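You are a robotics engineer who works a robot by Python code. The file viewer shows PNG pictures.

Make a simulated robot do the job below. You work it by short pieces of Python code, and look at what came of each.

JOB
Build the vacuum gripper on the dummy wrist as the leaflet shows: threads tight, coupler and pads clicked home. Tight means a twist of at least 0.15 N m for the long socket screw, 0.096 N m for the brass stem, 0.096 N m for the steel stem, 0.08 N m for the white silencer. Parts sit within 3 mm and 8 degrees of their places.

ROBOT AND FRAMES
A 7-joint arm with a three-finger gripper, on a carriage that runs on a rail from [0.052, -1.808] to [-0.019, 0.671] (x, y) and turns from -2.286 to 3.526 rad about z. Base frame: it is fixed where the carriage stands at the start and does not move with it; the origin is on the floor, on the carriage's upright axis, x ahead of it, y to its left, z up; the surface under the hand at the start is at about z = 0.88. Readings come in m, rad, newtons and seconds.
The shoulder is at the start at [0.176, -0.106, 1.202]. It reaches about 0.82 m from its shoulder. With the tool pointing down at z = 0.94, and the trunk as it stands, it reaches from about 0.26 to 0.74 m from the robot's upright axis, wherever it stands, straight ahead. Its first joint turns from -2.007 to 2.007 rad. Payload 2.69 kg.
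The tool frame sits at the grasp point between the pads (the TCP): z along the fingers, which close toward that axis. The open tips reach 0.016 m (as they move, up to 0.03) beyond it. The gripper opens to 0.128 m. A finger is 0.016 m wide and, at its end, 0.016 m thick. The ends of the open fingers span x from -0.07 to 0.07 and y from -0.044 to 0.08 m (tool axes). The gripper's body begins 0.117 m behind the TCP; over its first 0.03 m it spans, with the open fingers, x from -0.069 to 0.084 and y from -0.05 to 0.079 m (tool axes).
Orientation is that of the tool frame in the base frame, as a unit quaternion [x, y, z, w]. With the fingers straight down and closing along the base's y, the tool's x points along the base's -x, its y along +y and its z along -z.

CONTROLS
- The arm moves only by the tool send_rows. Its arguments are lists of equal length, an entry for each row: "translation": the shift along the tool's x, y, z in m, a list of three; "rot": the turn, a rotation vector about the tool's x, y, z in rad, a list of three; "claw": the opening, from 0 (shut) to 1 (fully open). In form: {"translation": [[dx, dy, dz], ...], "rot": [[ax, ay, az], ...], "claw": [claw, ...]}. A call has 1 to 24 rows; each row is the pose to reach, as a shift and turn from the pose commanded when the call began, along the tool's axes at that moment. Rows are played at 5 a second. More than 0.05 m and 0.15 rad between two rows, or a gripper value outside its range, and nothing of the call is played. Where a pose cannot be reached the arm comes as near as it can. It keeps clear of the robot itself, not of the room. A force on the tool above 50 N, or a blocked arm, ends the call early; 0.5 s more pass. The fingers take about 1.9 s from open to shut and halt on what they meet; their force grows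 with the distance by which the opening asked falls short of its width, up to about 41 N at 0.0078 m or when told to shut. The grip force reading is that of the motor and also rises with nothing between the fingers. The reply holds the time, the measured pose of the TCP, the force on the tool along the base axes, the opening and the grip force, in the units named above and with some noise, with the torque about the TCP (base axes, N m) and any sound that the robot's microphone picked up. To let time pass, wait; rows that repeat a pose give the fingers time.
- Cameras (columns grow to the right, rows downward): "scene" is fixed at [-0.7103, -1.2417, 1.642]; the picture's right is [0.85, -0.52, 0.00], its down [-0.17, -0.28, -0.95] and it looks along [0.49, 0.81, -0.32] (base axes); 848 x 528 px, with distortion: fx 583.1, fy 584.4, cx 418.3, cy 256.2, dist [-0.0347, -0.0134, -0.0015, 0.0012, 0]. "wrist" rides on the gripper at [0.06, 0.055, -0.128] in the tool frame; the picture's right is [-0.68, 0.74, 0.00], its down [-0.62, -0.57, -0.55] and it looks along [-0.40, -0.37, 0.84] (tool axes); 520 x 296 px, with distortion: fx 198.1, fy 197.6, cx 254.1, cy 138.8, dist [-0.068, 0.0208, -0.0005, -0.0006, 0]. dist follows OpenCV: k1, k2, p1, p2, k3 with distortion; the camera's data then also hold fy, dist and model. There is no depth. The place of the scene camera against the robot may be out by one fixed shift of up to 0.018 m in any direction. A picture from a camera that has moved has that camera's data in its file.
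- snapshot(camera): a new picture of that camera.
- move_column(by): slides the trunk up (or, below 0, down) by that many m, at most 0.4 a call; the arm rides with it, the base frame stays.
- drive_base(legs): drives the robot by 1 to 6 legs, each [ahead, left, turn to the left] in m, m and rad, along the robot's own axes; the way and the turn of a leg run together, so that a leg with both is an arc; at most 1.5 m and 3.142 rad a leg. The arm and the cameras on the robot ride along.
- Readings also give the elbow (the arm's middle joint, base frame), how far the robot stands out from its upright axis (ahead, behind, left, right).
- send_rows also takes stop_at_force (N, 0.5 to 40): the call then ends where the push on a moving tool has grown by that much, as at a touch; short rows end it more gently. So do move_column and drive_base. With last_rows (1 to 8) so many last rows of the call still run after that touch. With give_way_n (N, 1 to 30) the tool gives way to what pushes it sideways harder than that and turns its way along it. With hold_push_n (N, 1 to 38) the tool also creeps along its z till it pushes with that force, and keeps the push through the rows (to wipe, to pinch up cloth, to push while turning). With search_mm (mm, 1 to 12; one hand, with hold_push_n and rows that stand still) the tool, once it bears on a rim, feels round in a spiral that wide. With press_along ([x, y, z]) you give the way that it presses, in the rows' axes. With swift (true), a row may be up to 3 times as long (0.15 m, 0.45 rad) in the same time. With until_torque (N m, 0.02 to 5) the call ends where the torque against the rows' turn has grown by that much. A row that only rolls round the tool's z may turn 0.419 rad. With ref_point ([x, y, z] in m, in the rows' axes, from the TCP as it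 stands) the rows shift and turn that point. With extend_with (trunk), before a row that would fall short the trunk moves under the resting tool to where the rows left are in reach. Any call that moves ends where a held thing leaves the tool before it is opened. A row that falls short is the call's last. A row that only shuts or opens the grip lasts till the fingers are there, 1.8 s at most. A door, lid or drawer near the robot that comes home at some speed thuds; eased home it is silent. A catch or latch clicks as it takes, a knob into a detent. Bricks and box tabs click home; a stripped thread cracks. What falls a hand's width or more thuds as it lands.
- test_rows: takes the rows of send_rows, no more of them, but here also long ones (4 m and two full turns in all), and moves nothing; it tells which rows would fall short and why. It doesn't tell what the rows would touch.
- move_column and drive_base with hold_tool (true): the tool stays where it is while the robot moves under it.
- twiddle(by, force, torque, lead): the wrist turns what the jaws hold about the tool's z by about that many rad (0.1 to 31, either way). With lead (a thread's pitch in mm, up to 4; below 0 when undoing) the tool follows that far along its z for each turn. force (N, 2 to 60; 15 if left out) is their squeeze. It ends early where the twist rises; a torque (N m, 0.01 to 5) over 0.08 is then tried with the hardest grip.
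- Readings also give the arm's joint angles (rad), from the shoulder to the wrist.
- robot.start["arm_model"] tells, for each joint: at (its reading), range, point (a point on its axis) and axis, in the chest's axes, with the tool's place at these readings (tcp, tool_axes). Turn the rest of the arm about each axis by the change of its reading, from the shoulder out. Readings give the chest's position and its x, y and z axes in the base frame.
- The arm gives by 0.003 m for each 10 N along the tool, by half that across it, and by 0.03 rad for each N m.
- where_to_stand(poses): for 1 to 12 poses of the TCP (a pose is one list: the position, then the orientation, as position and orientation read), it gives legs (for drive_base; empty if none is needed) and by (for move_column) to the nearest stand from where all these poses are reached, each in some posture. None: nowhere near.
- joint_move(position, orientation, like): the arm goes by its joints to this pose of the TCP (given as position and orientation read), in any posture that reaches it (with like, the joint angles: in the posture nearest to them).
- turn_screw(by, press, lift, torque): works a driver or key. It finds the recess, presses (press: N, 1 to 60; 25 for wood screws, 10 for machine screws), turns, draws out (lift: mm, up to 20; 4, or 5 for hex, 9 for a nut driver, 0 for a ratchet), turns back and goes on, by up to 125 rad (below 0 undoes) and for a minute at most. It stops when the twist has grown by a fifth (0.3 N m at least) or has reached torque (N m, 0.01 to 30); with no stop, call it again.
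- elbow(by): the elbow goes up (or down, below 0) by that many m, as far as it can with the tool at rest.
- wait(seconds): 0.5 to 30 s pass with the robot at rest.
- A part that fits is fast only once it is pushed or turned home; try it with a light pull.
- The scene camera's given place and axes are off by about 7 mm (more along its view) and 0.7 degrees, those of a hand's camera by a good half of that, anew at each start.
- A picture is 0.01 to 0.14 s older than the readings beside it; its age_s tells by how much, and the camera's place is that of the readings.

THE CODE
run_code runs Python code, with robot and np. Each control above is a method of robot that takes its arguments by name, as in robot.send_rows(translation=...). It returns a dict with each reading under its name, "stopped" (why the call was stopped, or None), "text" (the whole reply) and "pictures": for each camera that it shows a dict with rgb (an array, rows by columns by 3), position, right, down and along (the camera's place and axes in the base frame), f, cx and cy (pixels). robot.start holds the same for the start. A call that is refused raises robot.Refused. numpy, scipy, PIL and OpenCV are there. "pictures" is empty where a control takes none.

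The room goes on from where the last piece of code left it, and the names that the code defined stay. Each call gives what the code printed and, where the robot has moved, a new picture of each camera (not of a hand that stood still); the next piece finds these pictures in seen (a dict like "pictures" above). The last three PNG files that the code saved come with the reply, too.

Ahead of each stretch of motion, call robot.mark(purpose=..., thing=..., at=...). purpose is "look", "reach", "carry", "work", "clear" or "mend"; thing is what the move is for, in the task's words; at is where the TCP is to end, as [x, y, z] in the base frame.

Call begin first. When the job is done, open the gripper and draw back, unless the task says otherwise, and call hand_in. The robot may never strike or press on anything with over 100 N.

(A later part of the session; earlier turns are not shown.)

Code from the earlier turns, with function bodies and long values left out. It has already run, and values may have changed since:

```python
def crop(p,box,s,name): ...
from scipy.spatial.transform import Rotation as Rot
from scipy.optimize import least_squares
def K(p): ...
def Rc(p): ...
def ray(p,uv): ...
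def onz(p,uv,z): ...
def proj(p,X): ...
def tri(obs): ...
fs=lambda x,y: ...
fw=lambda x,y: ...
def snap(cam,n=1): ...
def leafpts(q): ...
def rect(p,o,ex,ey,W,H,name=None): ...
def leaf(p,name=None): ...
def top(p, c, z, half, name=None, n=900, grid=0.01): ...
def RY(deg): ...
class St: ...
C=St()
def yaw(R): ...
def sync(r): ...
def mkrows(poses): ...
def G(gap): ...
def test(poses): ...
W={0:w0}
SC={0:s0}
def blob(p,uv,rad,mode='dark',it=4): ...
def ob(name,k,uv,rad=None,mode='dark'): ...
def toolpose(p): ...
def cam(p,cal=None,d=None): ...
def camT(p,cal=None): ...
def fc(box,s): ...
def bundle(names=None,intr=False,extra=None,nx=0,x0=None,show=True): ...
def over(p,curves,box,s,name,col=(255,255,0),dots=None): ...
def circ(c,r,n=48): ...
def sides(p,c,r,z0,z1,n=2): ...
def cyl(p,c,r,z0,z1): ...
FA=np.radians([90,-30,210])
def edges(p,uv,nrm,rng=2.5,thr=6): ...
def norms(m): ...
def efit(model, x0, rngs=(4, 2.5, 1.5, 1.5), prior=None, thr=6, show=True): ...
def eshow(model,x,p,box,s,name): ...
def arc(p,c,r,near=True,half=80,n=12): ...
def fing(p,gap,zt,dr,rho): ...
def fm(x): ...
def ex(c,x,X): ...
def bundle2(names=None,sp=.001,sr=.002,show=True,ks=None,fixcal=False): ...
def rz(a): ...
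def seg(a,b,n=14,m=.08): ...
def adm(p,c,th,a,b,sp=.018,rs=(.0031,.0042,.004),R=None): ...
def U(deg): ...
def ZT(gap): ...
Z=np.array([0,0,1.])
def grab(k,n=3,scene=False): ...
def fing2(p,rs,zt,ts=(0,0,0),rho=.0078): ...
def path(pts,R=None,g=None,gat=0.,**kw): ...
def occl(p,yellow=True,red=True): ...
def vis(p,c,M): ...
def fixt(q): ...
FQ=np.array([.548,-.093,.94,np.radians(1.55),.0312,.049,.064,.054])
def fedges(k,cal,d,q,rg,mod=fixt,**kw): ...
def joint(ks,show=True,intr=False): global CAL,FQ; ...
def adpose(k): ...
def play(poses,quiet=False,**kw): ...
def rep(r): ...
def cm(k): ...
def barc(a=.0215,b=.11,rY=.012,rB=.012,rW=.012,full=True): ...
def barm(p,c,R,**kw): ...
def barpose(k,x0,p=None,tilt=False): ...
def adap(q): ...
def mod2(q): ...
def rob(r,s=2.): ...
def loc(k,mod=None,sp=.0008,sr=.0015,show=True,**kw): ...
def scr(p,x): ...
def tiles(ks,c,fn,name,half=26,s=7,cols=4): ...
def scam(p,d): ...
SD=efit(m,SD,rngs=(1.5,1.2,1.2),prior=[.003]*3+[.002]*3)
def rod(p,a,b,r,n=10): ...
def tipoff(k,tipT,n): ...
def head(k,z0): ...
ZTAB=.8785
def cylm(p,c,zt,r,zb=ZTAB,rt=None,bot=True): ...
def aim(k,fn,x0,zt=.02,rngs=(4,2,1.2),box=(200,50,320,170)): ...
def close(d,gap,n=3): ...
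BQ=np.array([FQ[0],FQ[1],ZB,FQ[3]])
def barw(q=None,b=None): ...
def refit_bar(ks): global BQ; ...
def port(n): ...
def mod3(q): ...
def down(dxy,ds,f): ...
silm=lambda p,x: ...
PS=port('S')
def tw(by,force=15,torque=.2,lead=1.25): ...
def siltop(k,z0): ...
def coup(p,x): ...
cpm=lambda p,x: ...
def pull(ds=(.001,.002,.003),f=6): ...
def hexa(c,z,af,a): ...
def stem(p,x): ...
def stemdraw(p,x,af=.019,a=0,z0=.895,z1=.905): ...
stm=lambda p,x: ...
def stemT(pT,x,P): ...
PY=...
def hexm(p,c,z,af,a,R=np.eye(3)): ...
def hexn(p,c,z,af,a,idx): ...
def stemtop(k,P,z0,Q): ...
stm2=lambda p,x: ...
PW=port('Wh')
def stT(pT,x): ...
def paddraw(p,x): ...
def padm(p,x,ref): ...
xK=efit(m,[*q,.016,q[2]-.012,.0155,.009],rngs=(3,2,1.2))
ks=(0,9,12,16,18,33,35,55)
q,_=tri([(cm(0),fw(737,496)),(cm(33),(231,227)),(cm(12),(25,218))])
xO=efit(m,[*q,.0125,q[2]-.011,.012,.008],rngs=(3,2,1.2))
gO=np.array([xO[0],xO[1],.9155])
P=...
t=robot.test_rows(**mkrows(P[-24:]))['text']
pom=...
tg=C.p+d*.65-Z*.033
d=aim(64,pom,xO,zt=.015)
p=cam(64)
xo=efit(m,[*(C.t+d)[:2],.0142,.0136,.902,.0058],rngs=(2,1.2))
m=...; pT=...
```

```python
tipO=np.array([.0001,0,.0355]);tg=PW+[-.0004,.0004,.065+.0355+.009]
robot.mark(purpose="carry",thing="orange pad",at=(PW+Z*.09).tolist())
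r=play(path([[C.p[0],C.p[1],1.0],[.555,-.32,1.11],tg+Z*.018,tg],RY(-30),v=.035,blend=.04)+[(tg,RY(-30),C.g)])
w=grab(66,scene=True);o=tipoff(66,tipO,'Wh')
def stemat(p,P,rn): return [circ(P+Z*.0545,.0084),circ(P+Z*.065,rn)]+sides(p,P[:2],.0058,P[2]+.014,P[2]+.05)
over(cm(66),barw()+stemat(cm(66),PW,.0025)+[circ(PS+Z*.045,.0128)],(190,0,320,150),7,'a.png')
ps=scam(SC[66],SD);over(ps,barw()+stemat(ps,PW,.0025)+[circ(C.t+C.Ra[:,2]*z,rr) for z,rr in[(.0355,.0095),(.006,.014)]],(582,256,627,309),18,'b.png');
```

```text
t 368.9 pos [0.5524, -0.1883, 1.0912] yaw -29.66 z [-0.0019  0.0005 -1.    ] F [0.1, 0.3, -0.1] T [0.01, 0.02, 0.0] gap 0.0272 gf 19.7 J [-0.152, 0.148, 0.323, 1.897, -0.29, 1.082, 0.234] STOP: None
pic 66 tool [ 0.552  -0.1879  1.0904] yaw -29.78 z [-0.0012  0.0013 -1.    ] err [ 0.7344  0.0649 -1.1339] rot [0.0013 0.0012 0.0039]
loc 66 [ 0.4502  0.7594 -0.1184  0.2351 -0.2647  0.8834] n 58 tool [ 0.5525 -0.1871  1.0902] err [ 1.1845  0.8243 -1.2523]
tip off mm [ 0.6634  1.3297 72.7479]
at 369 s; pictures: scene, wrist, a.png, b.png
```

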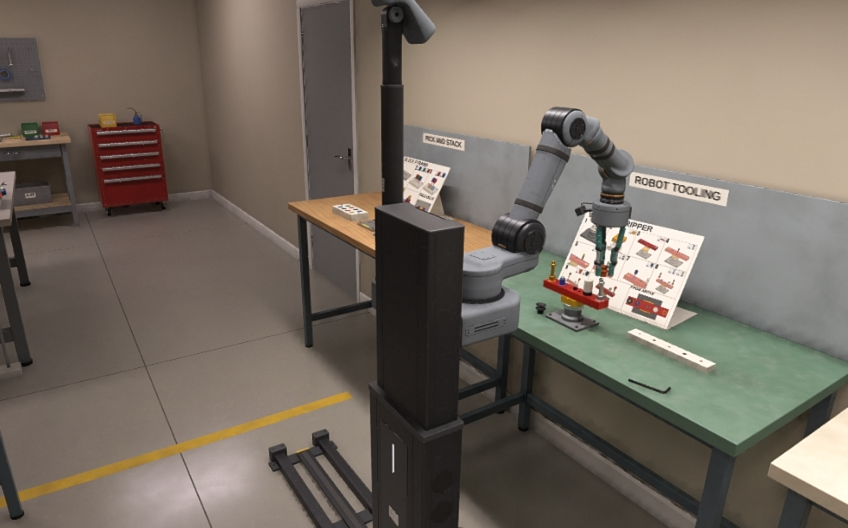

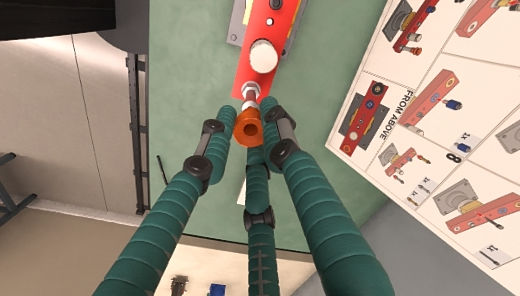

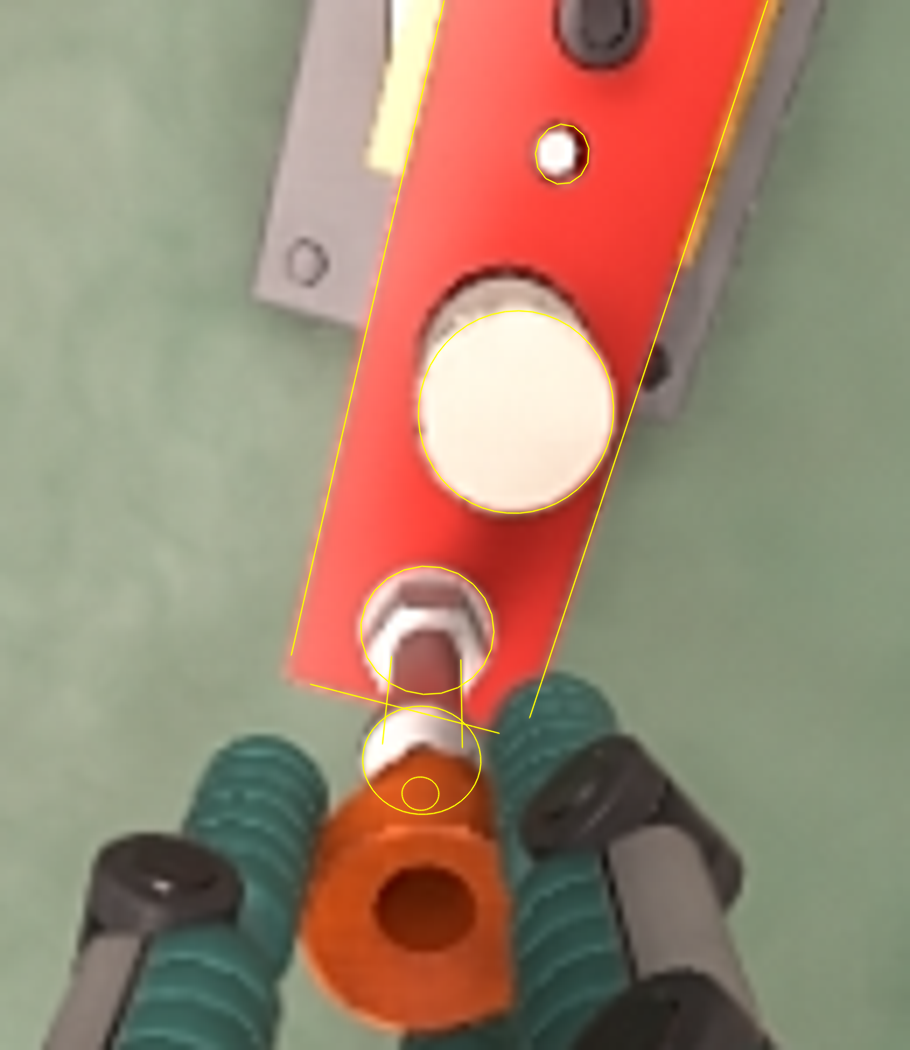

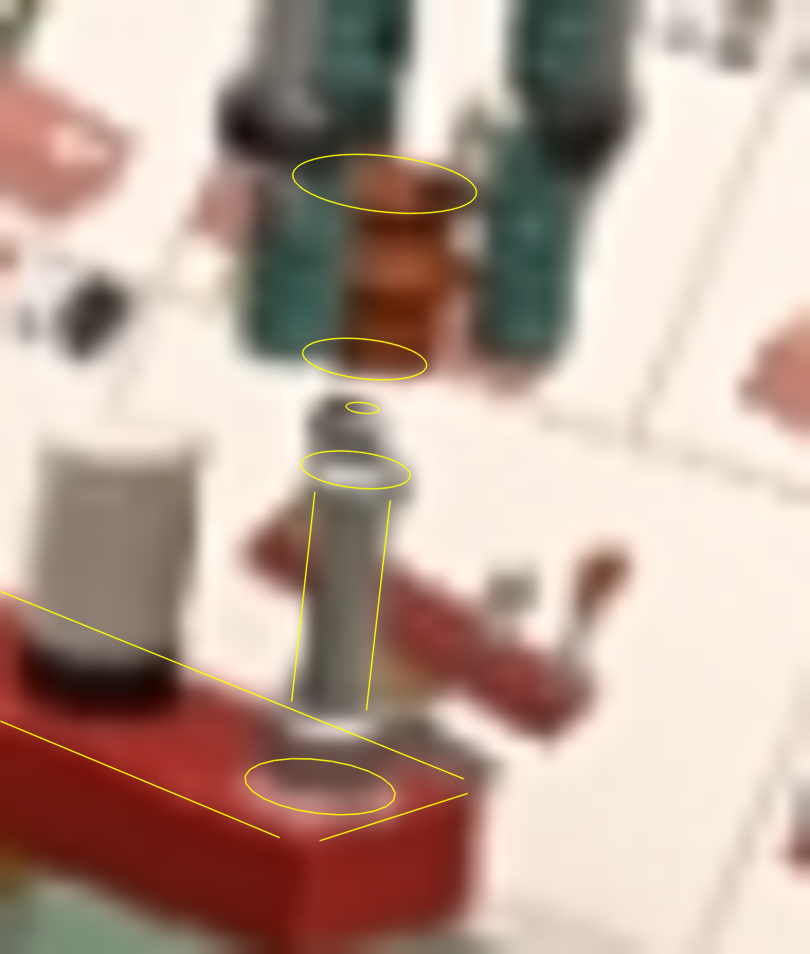

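```python
tg=C.p-np.r_[o[:2]*.7,.005]
r=play(path(tg,v=.005)+[(tg,C.R,C.g)])
w=grab(67);o=tipoff(67,tipO,'Wh')
robot.mark(purpose="work",thing="orange pad",at=(PW+Z*.09).tolist())
r=down(-o*.7,[.001,.002,.0035,.005,.007,.009,.011,.013,.0145,.016,.0175],10)
w=grab(68,scene=True);o=tipoff(68,tipO,'Wh');crop(w,(215,75,290,160),10,'a.png');crop(SC[68],(565,245,635,315),10,'b.png')
```

```text
t 369.7 pos [0.5522, -0.1893, 1.086] yaw -29.66 z [ 0.  0. -1.] F [-0.4, 0.0, 0.2] T [0.03, -0.01, -0.03] gap 0.0272 gf 19.6 J [-0.152, 0.152, 0.328, 1.913, -0.283, 1.056, 0.237] STOP: None
pic 67 tool [ 0.55   -0.1894  1.0851] yaw -29.76 z [-0.0027  0.0027 -1.    ] err [-0.7677 -0.5252 -1.3737] rot [0.0027 0.0027 0.0042]
loc 67 [ 1.5715  0.7448  0.089   0.2837 -0.5563  0.9445] n 61 tool [ 0.5516 -0.1886  1.0852] err [ 0.8038  0.2196 -1.2847]
tip off mm [-0.2247 -0.1569 67.7159]
t 372.5 pos [0.5515, -0.1872, 1.0751] yaw -29.66 z [-0.0019  0.0005 -1.    ] F [-0.5, 0.4, 3.9] T [-0.02, 0.02, 0.01] gap 0.0272 gf 19.4 J [-0.155, 0.155, 0.353, 1.934, -0.265, 1.005, 0.251] STOP: stopped in row 12: the force on the tool changed by as much as was asked; the commanded pose now lies on the row's line, as far along as the tool got
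    {'heard': 'snap'}
pic 68 tool [ 0.5527 -0.1886  1.0731] yaw -29.77 z [-0.0013  0.003  -1.    ] err [ 1.7452  0.1065 -1.9662] rot [0.003  0.0013 0.004 ]
loc 68 [-1.2434  0.6153  0.3863  0.4356  0.3255  0.2046] n 57 tool [ 0.5515 -0.188   1.0735] err [ 0.5018  0.7218 -1.5799]
tip off mm [-0.3484  0.4739 56.0207]
at 372 s; pictures: scene, wrist, a.png, b.png
```

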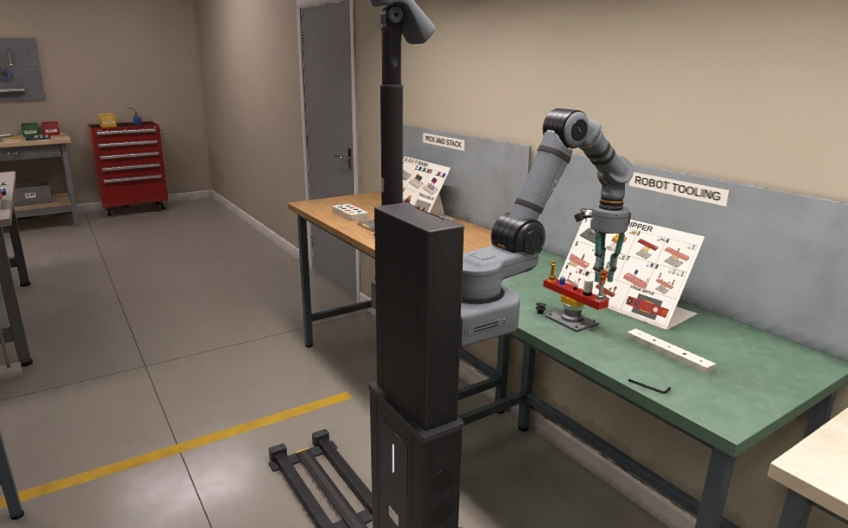

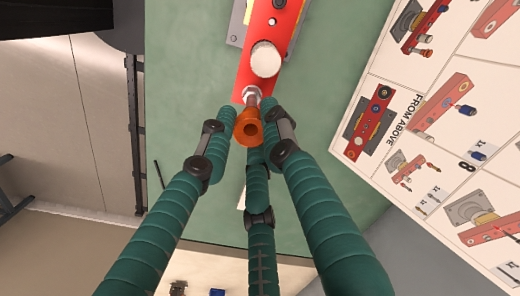

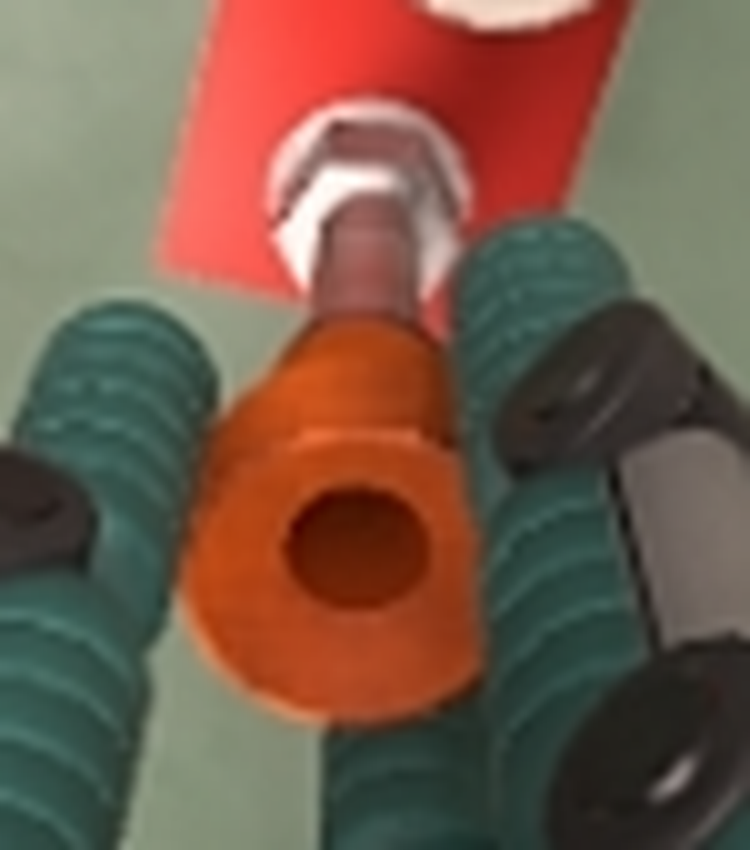

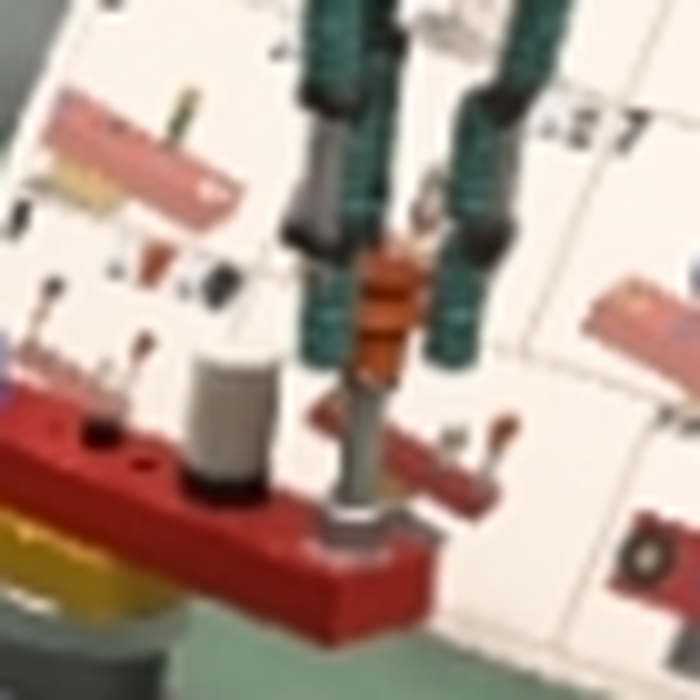

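```python
p0=C.p.copy();r=play([(p0+Z*d,C.R,C.g) for d in(.001,.0022,.0022,.0022)])
w=grab(69);o=tipoff(69,tipO,'Wh')
def hand(gap):
    r=gap/2+.008;zt=ZT(gap);S_=[]
    for a in FA:
        u=np.array([np.cos(a),np.sin(a),0])
        for z in np.linspace(zt-.004,zt-.07,14):S_.append([*(u*r+Z*z),.0082])
        for z in np.linspace(zt-.033,zt-.075,6):S_.append([*(u*(r+.0075)+Z*z),.0115])
        for t in np.linspace(0,1,12):S_.append([*(u*((r+.010)*(1-t)+.041*t)+Z*((zt-.075)*(1-t)-.117*t)),.0098])
    for a in np.linspace(0,2*np.pi,48):
        for z in(-.119,-.13,-.145):S_.append([.049*np.cos(a),.049*np.sin(a),z,.003])
    S_+=[[.066,.061,-.137,.026],[-.056,0,-.137,.024]]
    return np.array(S_)
def boxd(P,c,h,th):
    q=np.abs((P-c)@rz(th))-h;return np.linalg.norm(np.maximum(q,0),axis=1)+np.minimum(q.max(1),0)
def cyld(P,c,r,z0,z1):
    q=np.stack([np.hypot(P[:,0]-c[0],P[:,1]-c[1])-r,np.abs(P[:,2]-(z0+z1)/2)-(z1-z0)/2],1);return np.linalg.norm(np.maximum(q,0),axis=1)+np.minimum(q.max(1),0)
PB=port('B')
def clear(p,R,H,parts=False):
    P=p+H[:,:3]@R.T
    D=[boxd(P,BQ[:3]-Z*.011,[.022,.11,.011],BQ[3]),cyld(P,PY,.0105,.982,1.037),cyld(P,PY,.004,.982,1.048),cyld(P,PB,.009,.982,1.007),cyld(P,PS,.0135,.982,1.028),cyld(P,PW,.0142,.982,1.068),boxd(P,FQ[:3]+Z*.01,[.028,.028,.01],FQ[3]),cyld(P,FQ,.037,.88,.94)]
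    D=np.array([(d-H[:,3]).min() for d in D]);return D if parts else D.min()
def tiltR(th,azi,psi): return Rot.from_rotvec(np.radians(th)*U(azi+90)).as_matrix()@RY(psi)
H=hand(.043);cK=np.array([xK[0],xK[1],.901])
for th in(8,10,12,14,16,18):
    best=[]
    for azi in range(90,211,10):
        for psi in range(-60,61,5):
            R=tiltR(th,azi,psi);p=cK-R[:,2]*.018
            best.append((min(clear(p-R[:,2]*s,R,H) for s in(0,.02,.04)),azi,psi))
    print(th,[(round(c*1000,1),a,b) for c,a,b in sorted(best)[::-1][:4]])
```

```text
t 373.3 pos [0.5517, -0.1872, 1.0752] yaw -29.66 z [-0.0077  0.002  -1.    ] F [-2.8, 2.3, -3.2] T [0.04, 0.06, 0.03] gap 0.0272 gf 19.9 J [-0.154, 0.155, 0.353, 1.93, -0.267, 1.011, 0.25] STOP: None
    {'mean force': [-3.17, 1.92, -2.52]}
pic 69 tool [ 0.5514 -0.1895  1.0735] yaw -29.72 z [-0.0058  0.0018 -1.    ] err [ 0.4254 -0.7305 -3.7824] rot [0.0018 0.0058 0.0048]
loc 69 [ 0.3264  1.2983 -0.4975  0.3889 -0.1549  0.5439] n 59 tool [ 0.5517 -0.1882  1.073 ] err [ 0.7517  0.5678 -4.2798]
tip off mm [-0.2438  0.2741 55.5214]
8 [(np.float64(2.6), 160, -40), (np.float64(2.1), 170, -40), (np.float64(1.8), 150, -40), (np.float64(1.4), 150, -45)]
10 [(np.float64(4.4), 160, -40), (np.float64(3.6), 150, -40), (np.float64(3.4), 140, -45), (np.float64(3.1), 150, -45)]
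12 [(np.float64(5.8), 140, -45), (np.float64(5.6), 160, -40), (np.float64(5.1), 150, -40), (np.float64(4.8), 150, -45)]
14 [(np.float64(7.6), 140, -45), (np.float64(6.8), 160, -40), (np.float64(6.5), 150, -40), (np.float64(6.2), 130, -50)]
16 [(np.float64(9.3), 140, -45), (np.float64(8.2), 160, -40), (np.float64(8.1), 130, -50), (np.float64(8.0), 150, -40)]
18 [(np.float64(10.8), 140, -45), (np.float64(10.0), 130, -50), (np.float64(9.6), 160, -40), (np.float64(9.5), 150, -40)]
at 373 s; pictures: scene, wrist
```

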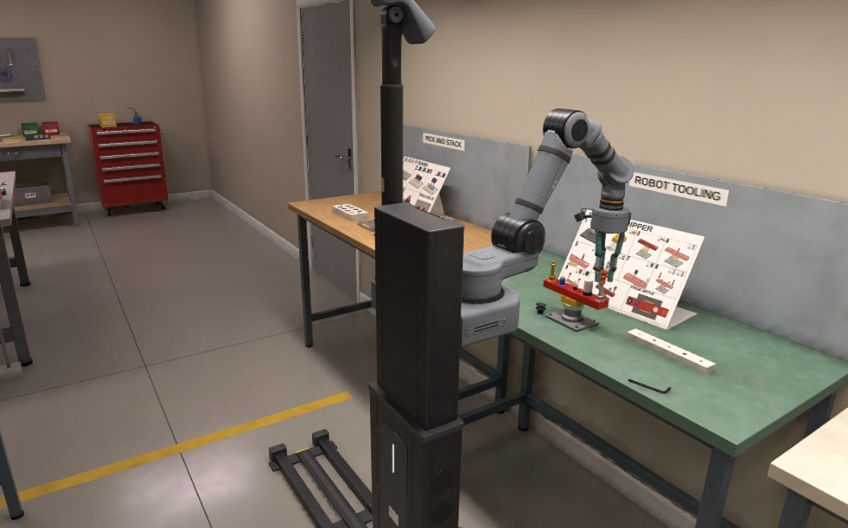

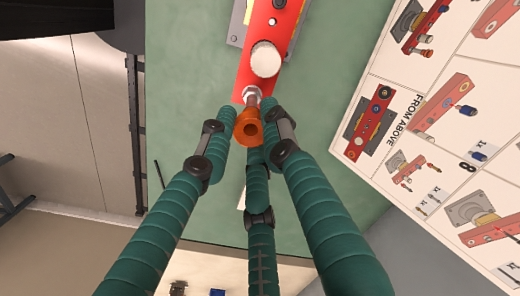

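```python
robot.mark(purpose="clear",thing="orange pad",at=(C.p+Z*.04).tolist())
RK=tiltR(13,143,-44);gK=cK-RK[:,2]*.018;a=-RK[:,2]
P=[(p0,C.R,G(.043))]*2+path([p0+Z*.055,gK+a*.21,gK+a*.036],RK,v=.03,rr=(.12,.55),blend=.03,p0=p0,g0=G(.043))
P+=P[-1:]
print(len(P),[round(clear(p,R,H)*1000) for p,R,g in P],clear(gK,RK,H,True))
t=robot.test_rows(**mkrows(P[-23:]+[(gK,RK,.3)]))['text'];print(t)
if 'every row' in t and min(clear(p,R,H) for p,R,g in P)>.005:
    r=play(P[:2])
    robot.mark(purpose="reach",thing="black pad",at=gK.tolist())
    r=play(P[2:]);w=grab(70,scene=True);p=loc(70,mod3,yellow=False,red=False)
    m=lambda x:padm(p,np.r_[x,xK[2:]],xK);x=efit(m,xK[:2],rngs=(3,1.5,1.2))
    hit=C.t+C.Ra[:,2]*(.901-C.t[2])/C.Ra[2,2];print('need',(x-hit[:2])*1000,clear(C.t,C.Ra,H))
    over(p,barw()+paddraw(p,np.r_[x,xK[2:]]),(150,40,400,250),5,'a.png');crop(SC[70],(490,210,610,330),8,'b.png')
```

```text
23 [6, 6, 6, 6, 8, 21, 28, 30, 47, 71, 57, 53, 60, 66, 49, 38, 22, 10, 7, 7, 7, 7, 7] [0.007  0.0086 0.0107 0.0274 0.0965 0.1363 0.025  0.0232]
every row is in reach
t 374.0 pos [0.5522, -0.189, 1.0737] yaw -29.66 z [-0.0072  0.004  -1.    ] F [-0.9, 0.6, 0.3] T [-0.01, 0.0, -0.01] gap 0.043 gf 0.1 J [-0.152, 0.155, 0.358, 1.927, -0.265, 1.009, 0.25] STOP: None
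t 378.2 pos [0.4956, 0.0073, 0.951] yaw -43.75 z [ 0.1779 -0.1332 -0.975 ] F [-0.3, 0.1, -0.1] T [0.0, -0.01, -0.01] gap 0.043 gf 0.1 J [-0.792, 0.293, 0.634, 2.173, -0.803, 0.365, 1.85] STOP: None
pic 70 tool [0.4949 0.0085 0.9487] yaw -43.77 z [ 0.1772 -0.1314 -0.9754] err [-0.5711  1.5741 -4.9071] rot [0.0027 0.0035 0.0071]
loc 70 [ 1.5801  0.9477  1.6888 -0.7603 -0.4298 -0.8083] n 68 tool [0.4965 0.0095 0.9504] err [ 1.0091  2.5219 -3.2183]
fit [ 0.5052 -0.0005] sd [0.0001 0.0001] med px 0.11 n 40
need [-0.2022 -3.3282] 0.006899035358937027
at 378 s; pictures: scene, wrist, a.png, b.png
```

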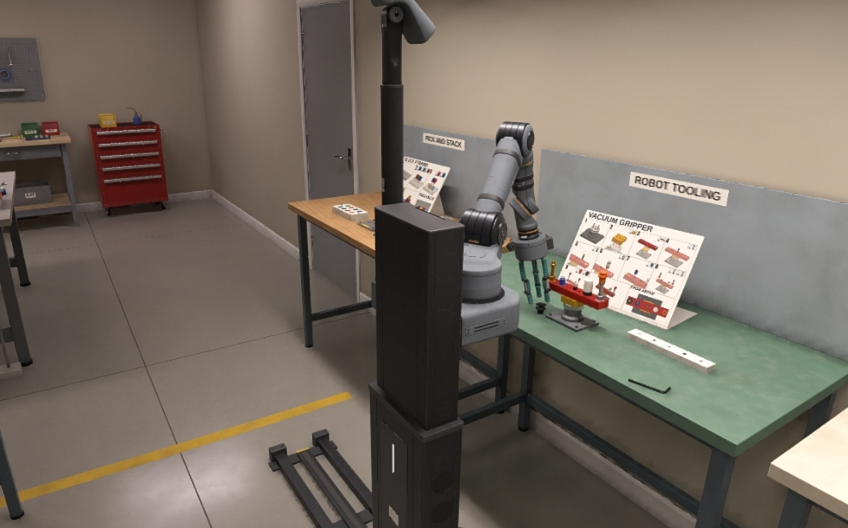

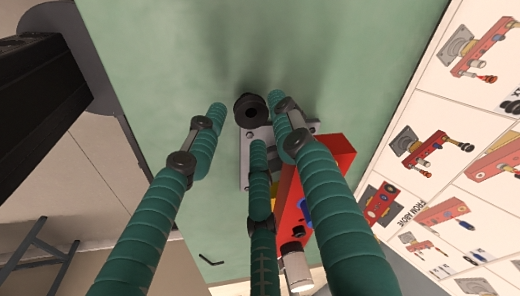

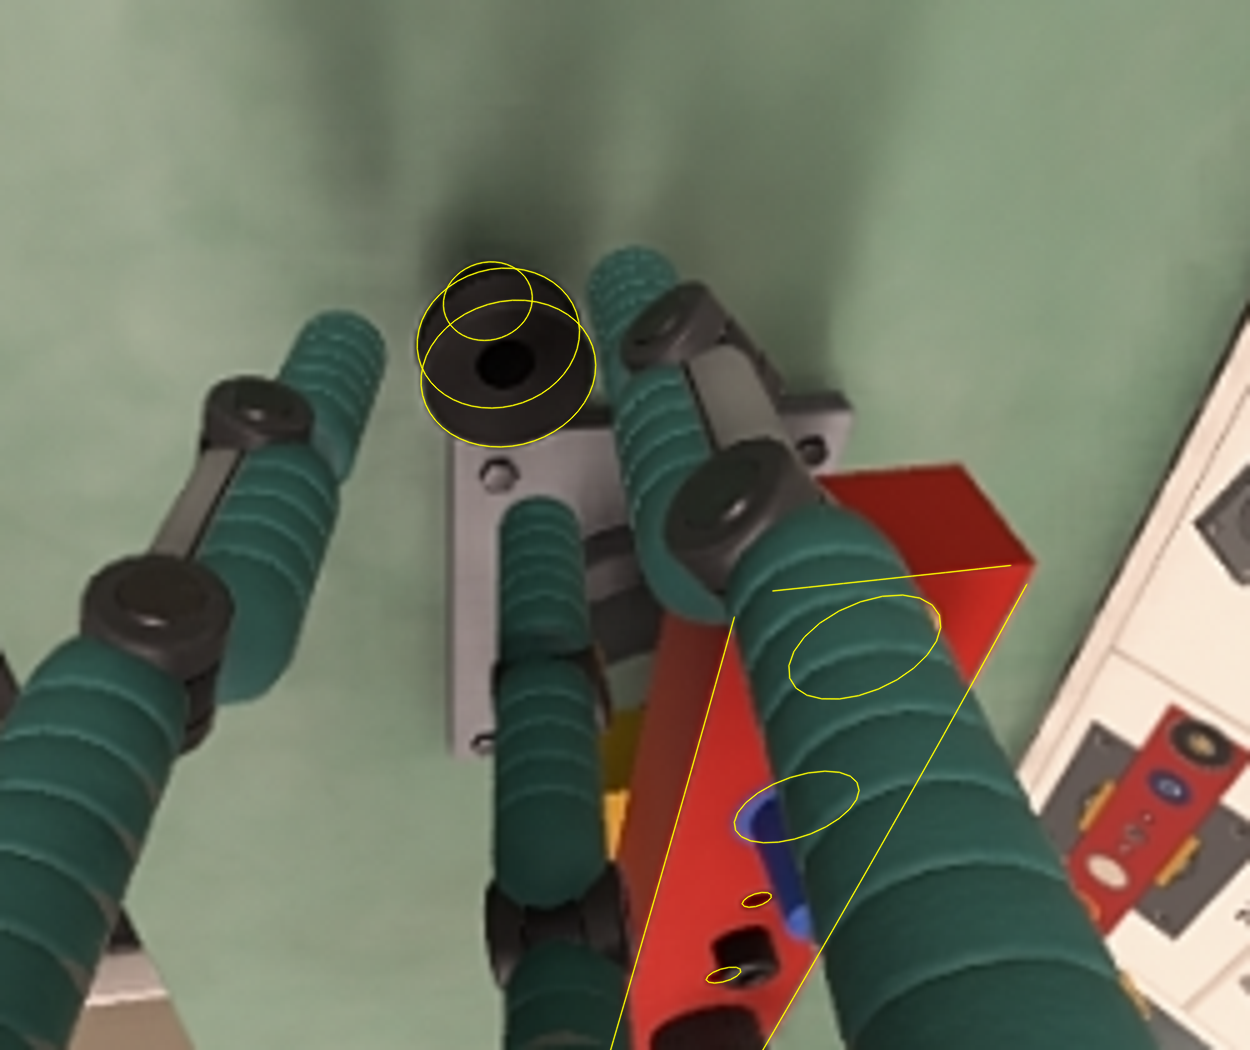

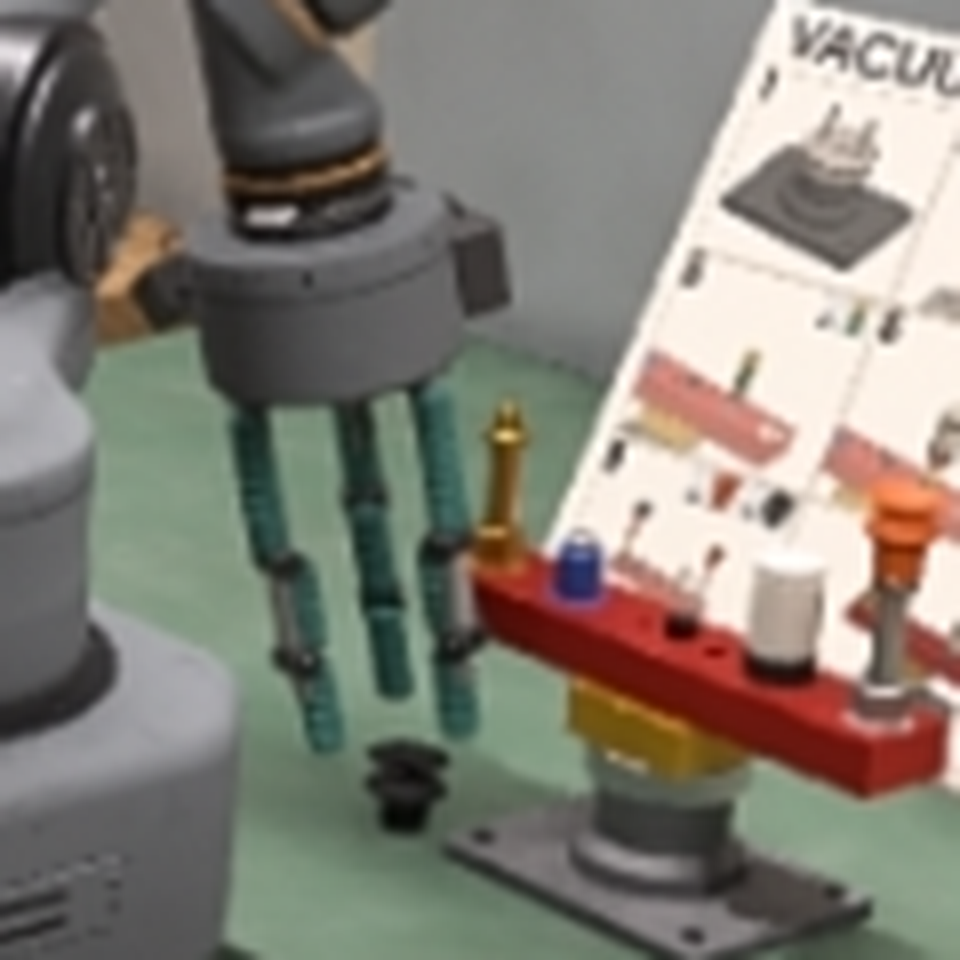

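```python
tg=gK-np.array([.0007,.0021,-.0028])
r=play(path([tg+a*.024,tg],v=.006,blend=.004)+[(tg,C.R,C.g)],stop_at_force=4)
w=grab(71,scene=True);p=loc(71,mod3,yellow=False,red=False)
m=lambda x:padm(p,np.r_[x[:2],xK[2:]],xK)+[(p,circ([x[0],x[1],x[2]],x[3],20))];x=efit(m,[*xK[:2],.902,.0058],rngs=(3,1.5,1.2),thr=3)
hit=C.t+C.Ra[:,2]*(.901-C.t[2])/C.Ra[2,2];print('need',(x[:2]-hit[:2])*1000,clear(C.t,C.Ra,H,True),'axis tip z',(C.t+C.Ra[:,2]*.03)[2])
gKk=(xK[3],xK[5],xK[2]-x[2],x[3]);xk71=x.copy()
over(p,paddraw(p,np.r_[x[:2],xK[2:]]),(195,75,315,175),8,'a.png');crop(SC[71],(490,210,610,330),8,'b.png')
```

```text
t 380.2 pos [0.5013, 0.0005, 0.9202] yaw -43.75 z [ 0.1779 -0.1332 -0.975 ] F [0.1, 0.3, -0.3] T [0.0, -0.02, -0.02] gap 0.043 gf 0.1 J [-0.848, 0.408, 0.742, 2.149, -1.016, 0.283, 2.054] STOP: None
pic 71 tool [0.5016 0.0002 0.9194] yaw -43.75 z [ 0.1767 -0.1344 -0.975 ] err [ 0.3849  0.2054 -1.9531] rot [-0.0002  0.004   0.0069]
loc 71 [ 0.3773  0.4899 -0.2944  3.1063 -0.3236 -1.2463] n 73 tool [0.502  0.0007 0.9191] err [ 0.7622  0.6953 -2.2475]
fit [ 0.5053 -0.0005  0.9024  0.0059] sd [0.0001 0.0001 0.0002 0.0001] med px 0.1 n 61
need [0.0854 1.2214] [0.0056 0.0081 0.0113 0.0264 0.0949 0.1345 0.0236 0.0218] axis tip z 0.8898291939803347
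at 380 s; pictures: scene, wrist, a.png, b.png
```

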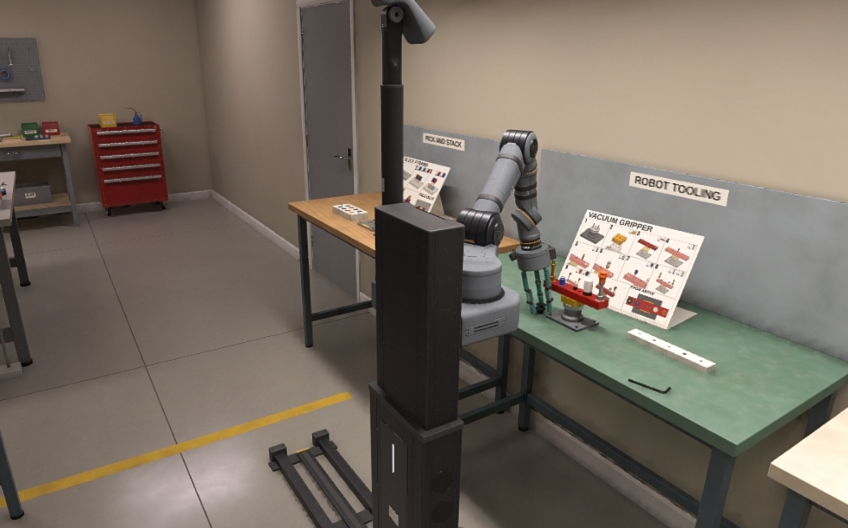

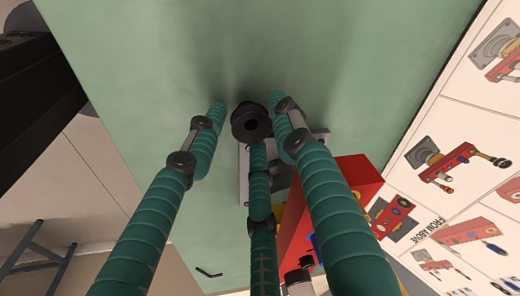

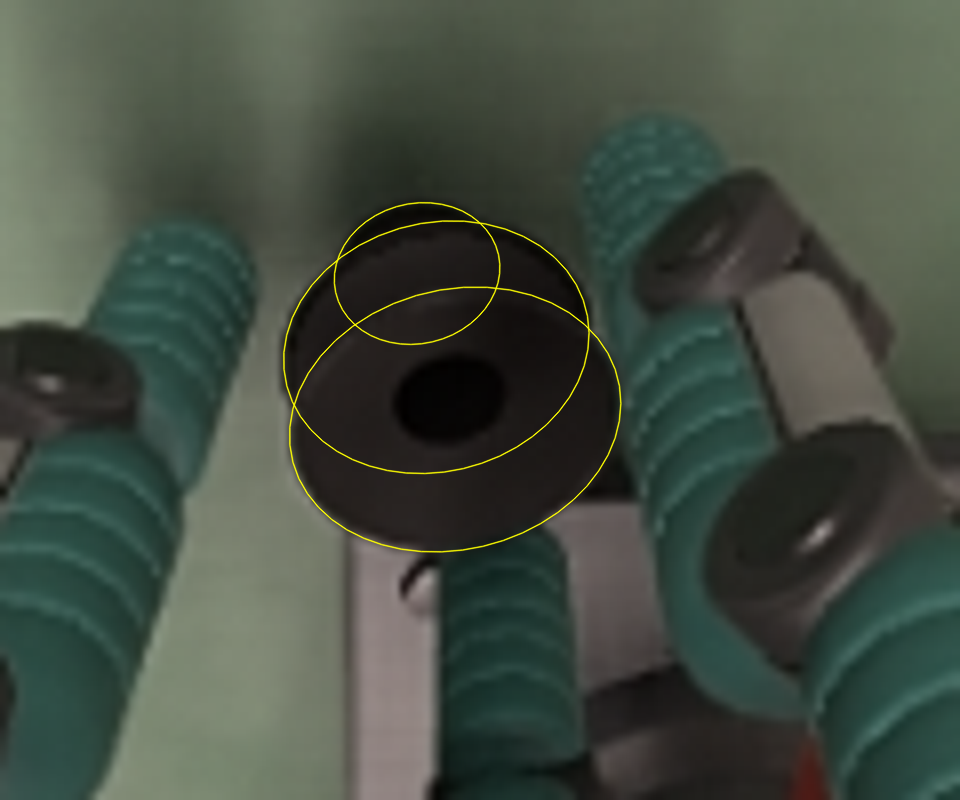

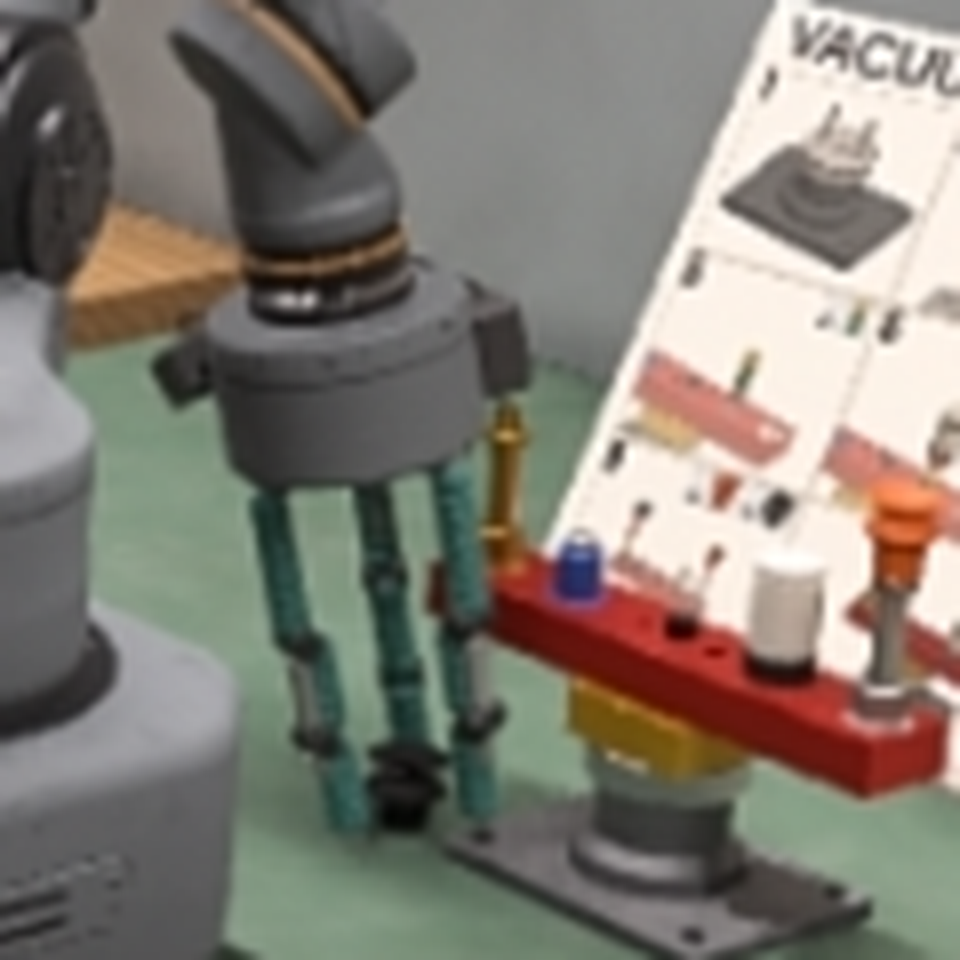

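```python
r=close(np.array([-.0002,.0007,0]),.0285)
w=grab(72)
def padT(pT,x,g):
    a_=np.array([x[3],x[4],1.]);a_/=np.linalg.norm(a_);v=np.cross([0,0,1.],a_);s=np.linalg.norm(v);R=Rot.from_rotvec(v*(np.arcsin(s)/s if s>1e-9 else 1)).as_matrix();c=np.array(x[:3])
    return [(pT,c+circ([0,0,0],g[0],36)@R.T),(pT,c+circ([0,0,g[2]],g[3],20)@R.T),(pT,c+(arc(pT,np.array([0,0,.0129]),g[1],half=70,n=16))@R.T),(pT,c+(arc(pT,np.array([0,0,.0287]),.0097,half=35,n=8))@R.T)]
def inhand(k,x0):
    pT=camT(k);m=lambda x:padT(pT,x,gKk);best=None
    for s in x0:
        x=efit(m,s,rngs=(3,2,1.2),prior=[.003,.003,.002,.2,.2],thr=3,show=False);rr=efit.res(x)[:-5];sc=(np.abs(rr)<1.2).sum()
        if best is None or sc>best[0]:best=(sc,x)
    x=efit(m,best[1],rngs=(1.2,),prior=[.003,.003,.002,.2,.2],thr=3);eshow(m,x,W[k],(210,85,295,160),11,'a.png')
    ax=np.array([x[3],x[4],1.]);ax/=np.linalg.norm(ax);print('inliers',best[0],'tilt in hand',np.degrees(np.arccos(ax[2])),'world axis',C.Ra@ax);return x,ax
u=C.Ra.T@-Z;c0=C.Ra.T@(np.r_[xk71[:2],xK[2]]-cm(71)['t'])
xk,axk=inhand(72,[[c0[0]*s,c0[1]*s,c0[2],u[0]/u[2]*s,u[1]/u[2]*s] for s in(0,.5,1)])
```

```text
t 381.4 pos [0.5014, 0.0015, 0.9206] yaw -43.91 z [ 0.1778 -0.1335 -0.975 ] F [0.4, 0.5, 0.4] T [0.02, -0.02, 0.0] gap 0.0352 gf 24.6 J [-0.845, 0.401, 0.744, 2.145, -1.009, 0.286, 2.049] STOP: None
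    {'mean force': [-0.08, 0.24, 0.25]}
pic 72 tool [0.502  0.001  0.9179] yaw -43.91 z [ 0.1767 -0.1319 -0.9754] err [ 0.9908  0.2771 -3.4336] rot [0.0027 0.0037 0.0046]
fit [-0.0006  0.0012  0.0119  0.225  -0.0299] sd [0.0002 0.0002 0.0004 0.0073 0.0085] med px 0.12 n 75
inliers 60 tilt in hand 12.786321577821594 world axis [-0.002  -0.0013 -1.    ]
at 381 s; pictures: scene, wrist, a.png
```

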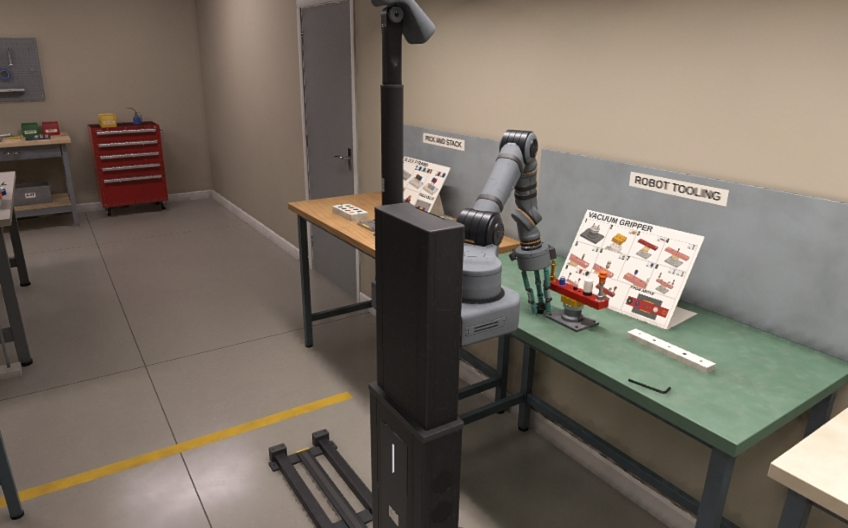

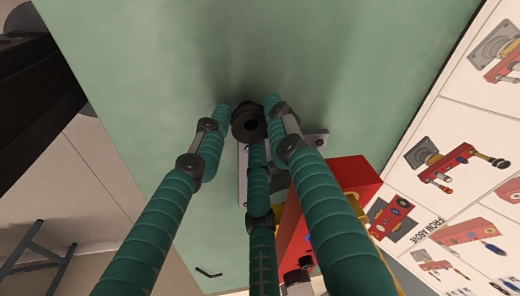

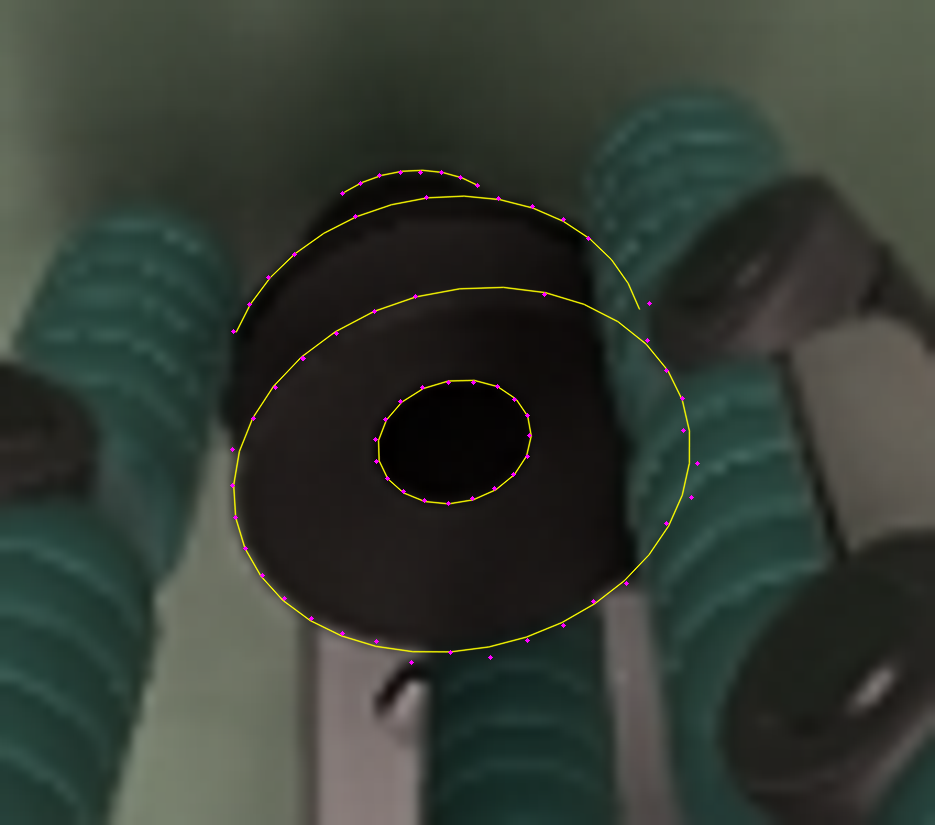

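```python
tipK=xk[:3]+axk*.0287
tg=PY+Z*(.065+.008)-C.Ra@tipK-np.array([.0008,.0008,-.002])
H=hand(.036);P=path([C.p+a*.195,tg+Z*.01+[-.004,.002,0],tg],v=.022,blend=.022);P+=P[-1:]
print([round(clear(p,R,H)*1000) for p,R,g in P])
robot.mark(purpose="carry",thing="black pad",at=(tg-Z*.0185).tolist())
r=play(P);w=grab(73,scene=True);p=loc(73,mod3,yellow=False,red=False)
xk,axk=inhand(73,[xk,[0,0,xk[2],0,0]]);tipK=xk[:3]+axk*.0287;o=tipoff(73,tipK,'Y')
over(cm(73),barw()+stemat(cm(73),PY,.004),(180,30,320,160),7,'b.png')
ps=scam(SC[73],SD);over(ps,barw()+stemat(ps,PY,.004)+[circ(C.t+C.Ra@tipK,.0097)],(530,235,575,290),18,'c.png');
```

```text
[4, 4, 4, 5, 5, 10, 19, 35, 40, 49, 60, 49, 37, 31, 29, 22, 19, 19]
t 385.1 pos [0.5425, 0.0011, 1.0949] yaw -43.91 z [ 0.1778 -0.1335 -0.975 ] F [-0.1, 0.6, -0.4] T [0.0, 0.03, 0.01] gap 0.0352 gf 23.7 J [-0.632, 0.143, 0.349, 1.862, -0.536, 0.998, 1.159] STOP: None
pic 73 tool [0.5408 0.0016 1.0957] yaw -43.77 z [ 0.1781 -0.1316 -0.9752] err [-0.3937 -0.2856 -1.4575] rot [0.0025 0.0026 0.0073]
loc 73 [ 1.1311  0.4276  0.4066 -0.3044 -0.4693 -2.1787] n 85 tool [0.5419 0.0021 1.0961] err [ 0.7374  0.1419 -1.0509]
fit [-0.0009  0.0009  0.0125  0.2264 -0.0367] sd [0.0002 0.0002 0.0004 0.0069 0.0084] med px 0.1 n 73
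inliers 60 tilt in hand 12.917571579144072 world axis [-0.006  -0.0056 -1.    ]
loc 73 [ 1.1311  0.4276  0.4066 -0.3044 -0.4693 -2.1787] n 85 tool [0.5419 0.0021 1.0961] err [ 0.7374  0.1419 -1.0509]
tip off mm [-0.0912 -1.3052 73.4069]
at 385 s; pictures: scene, wrist, a.png, b.png, c.png
```

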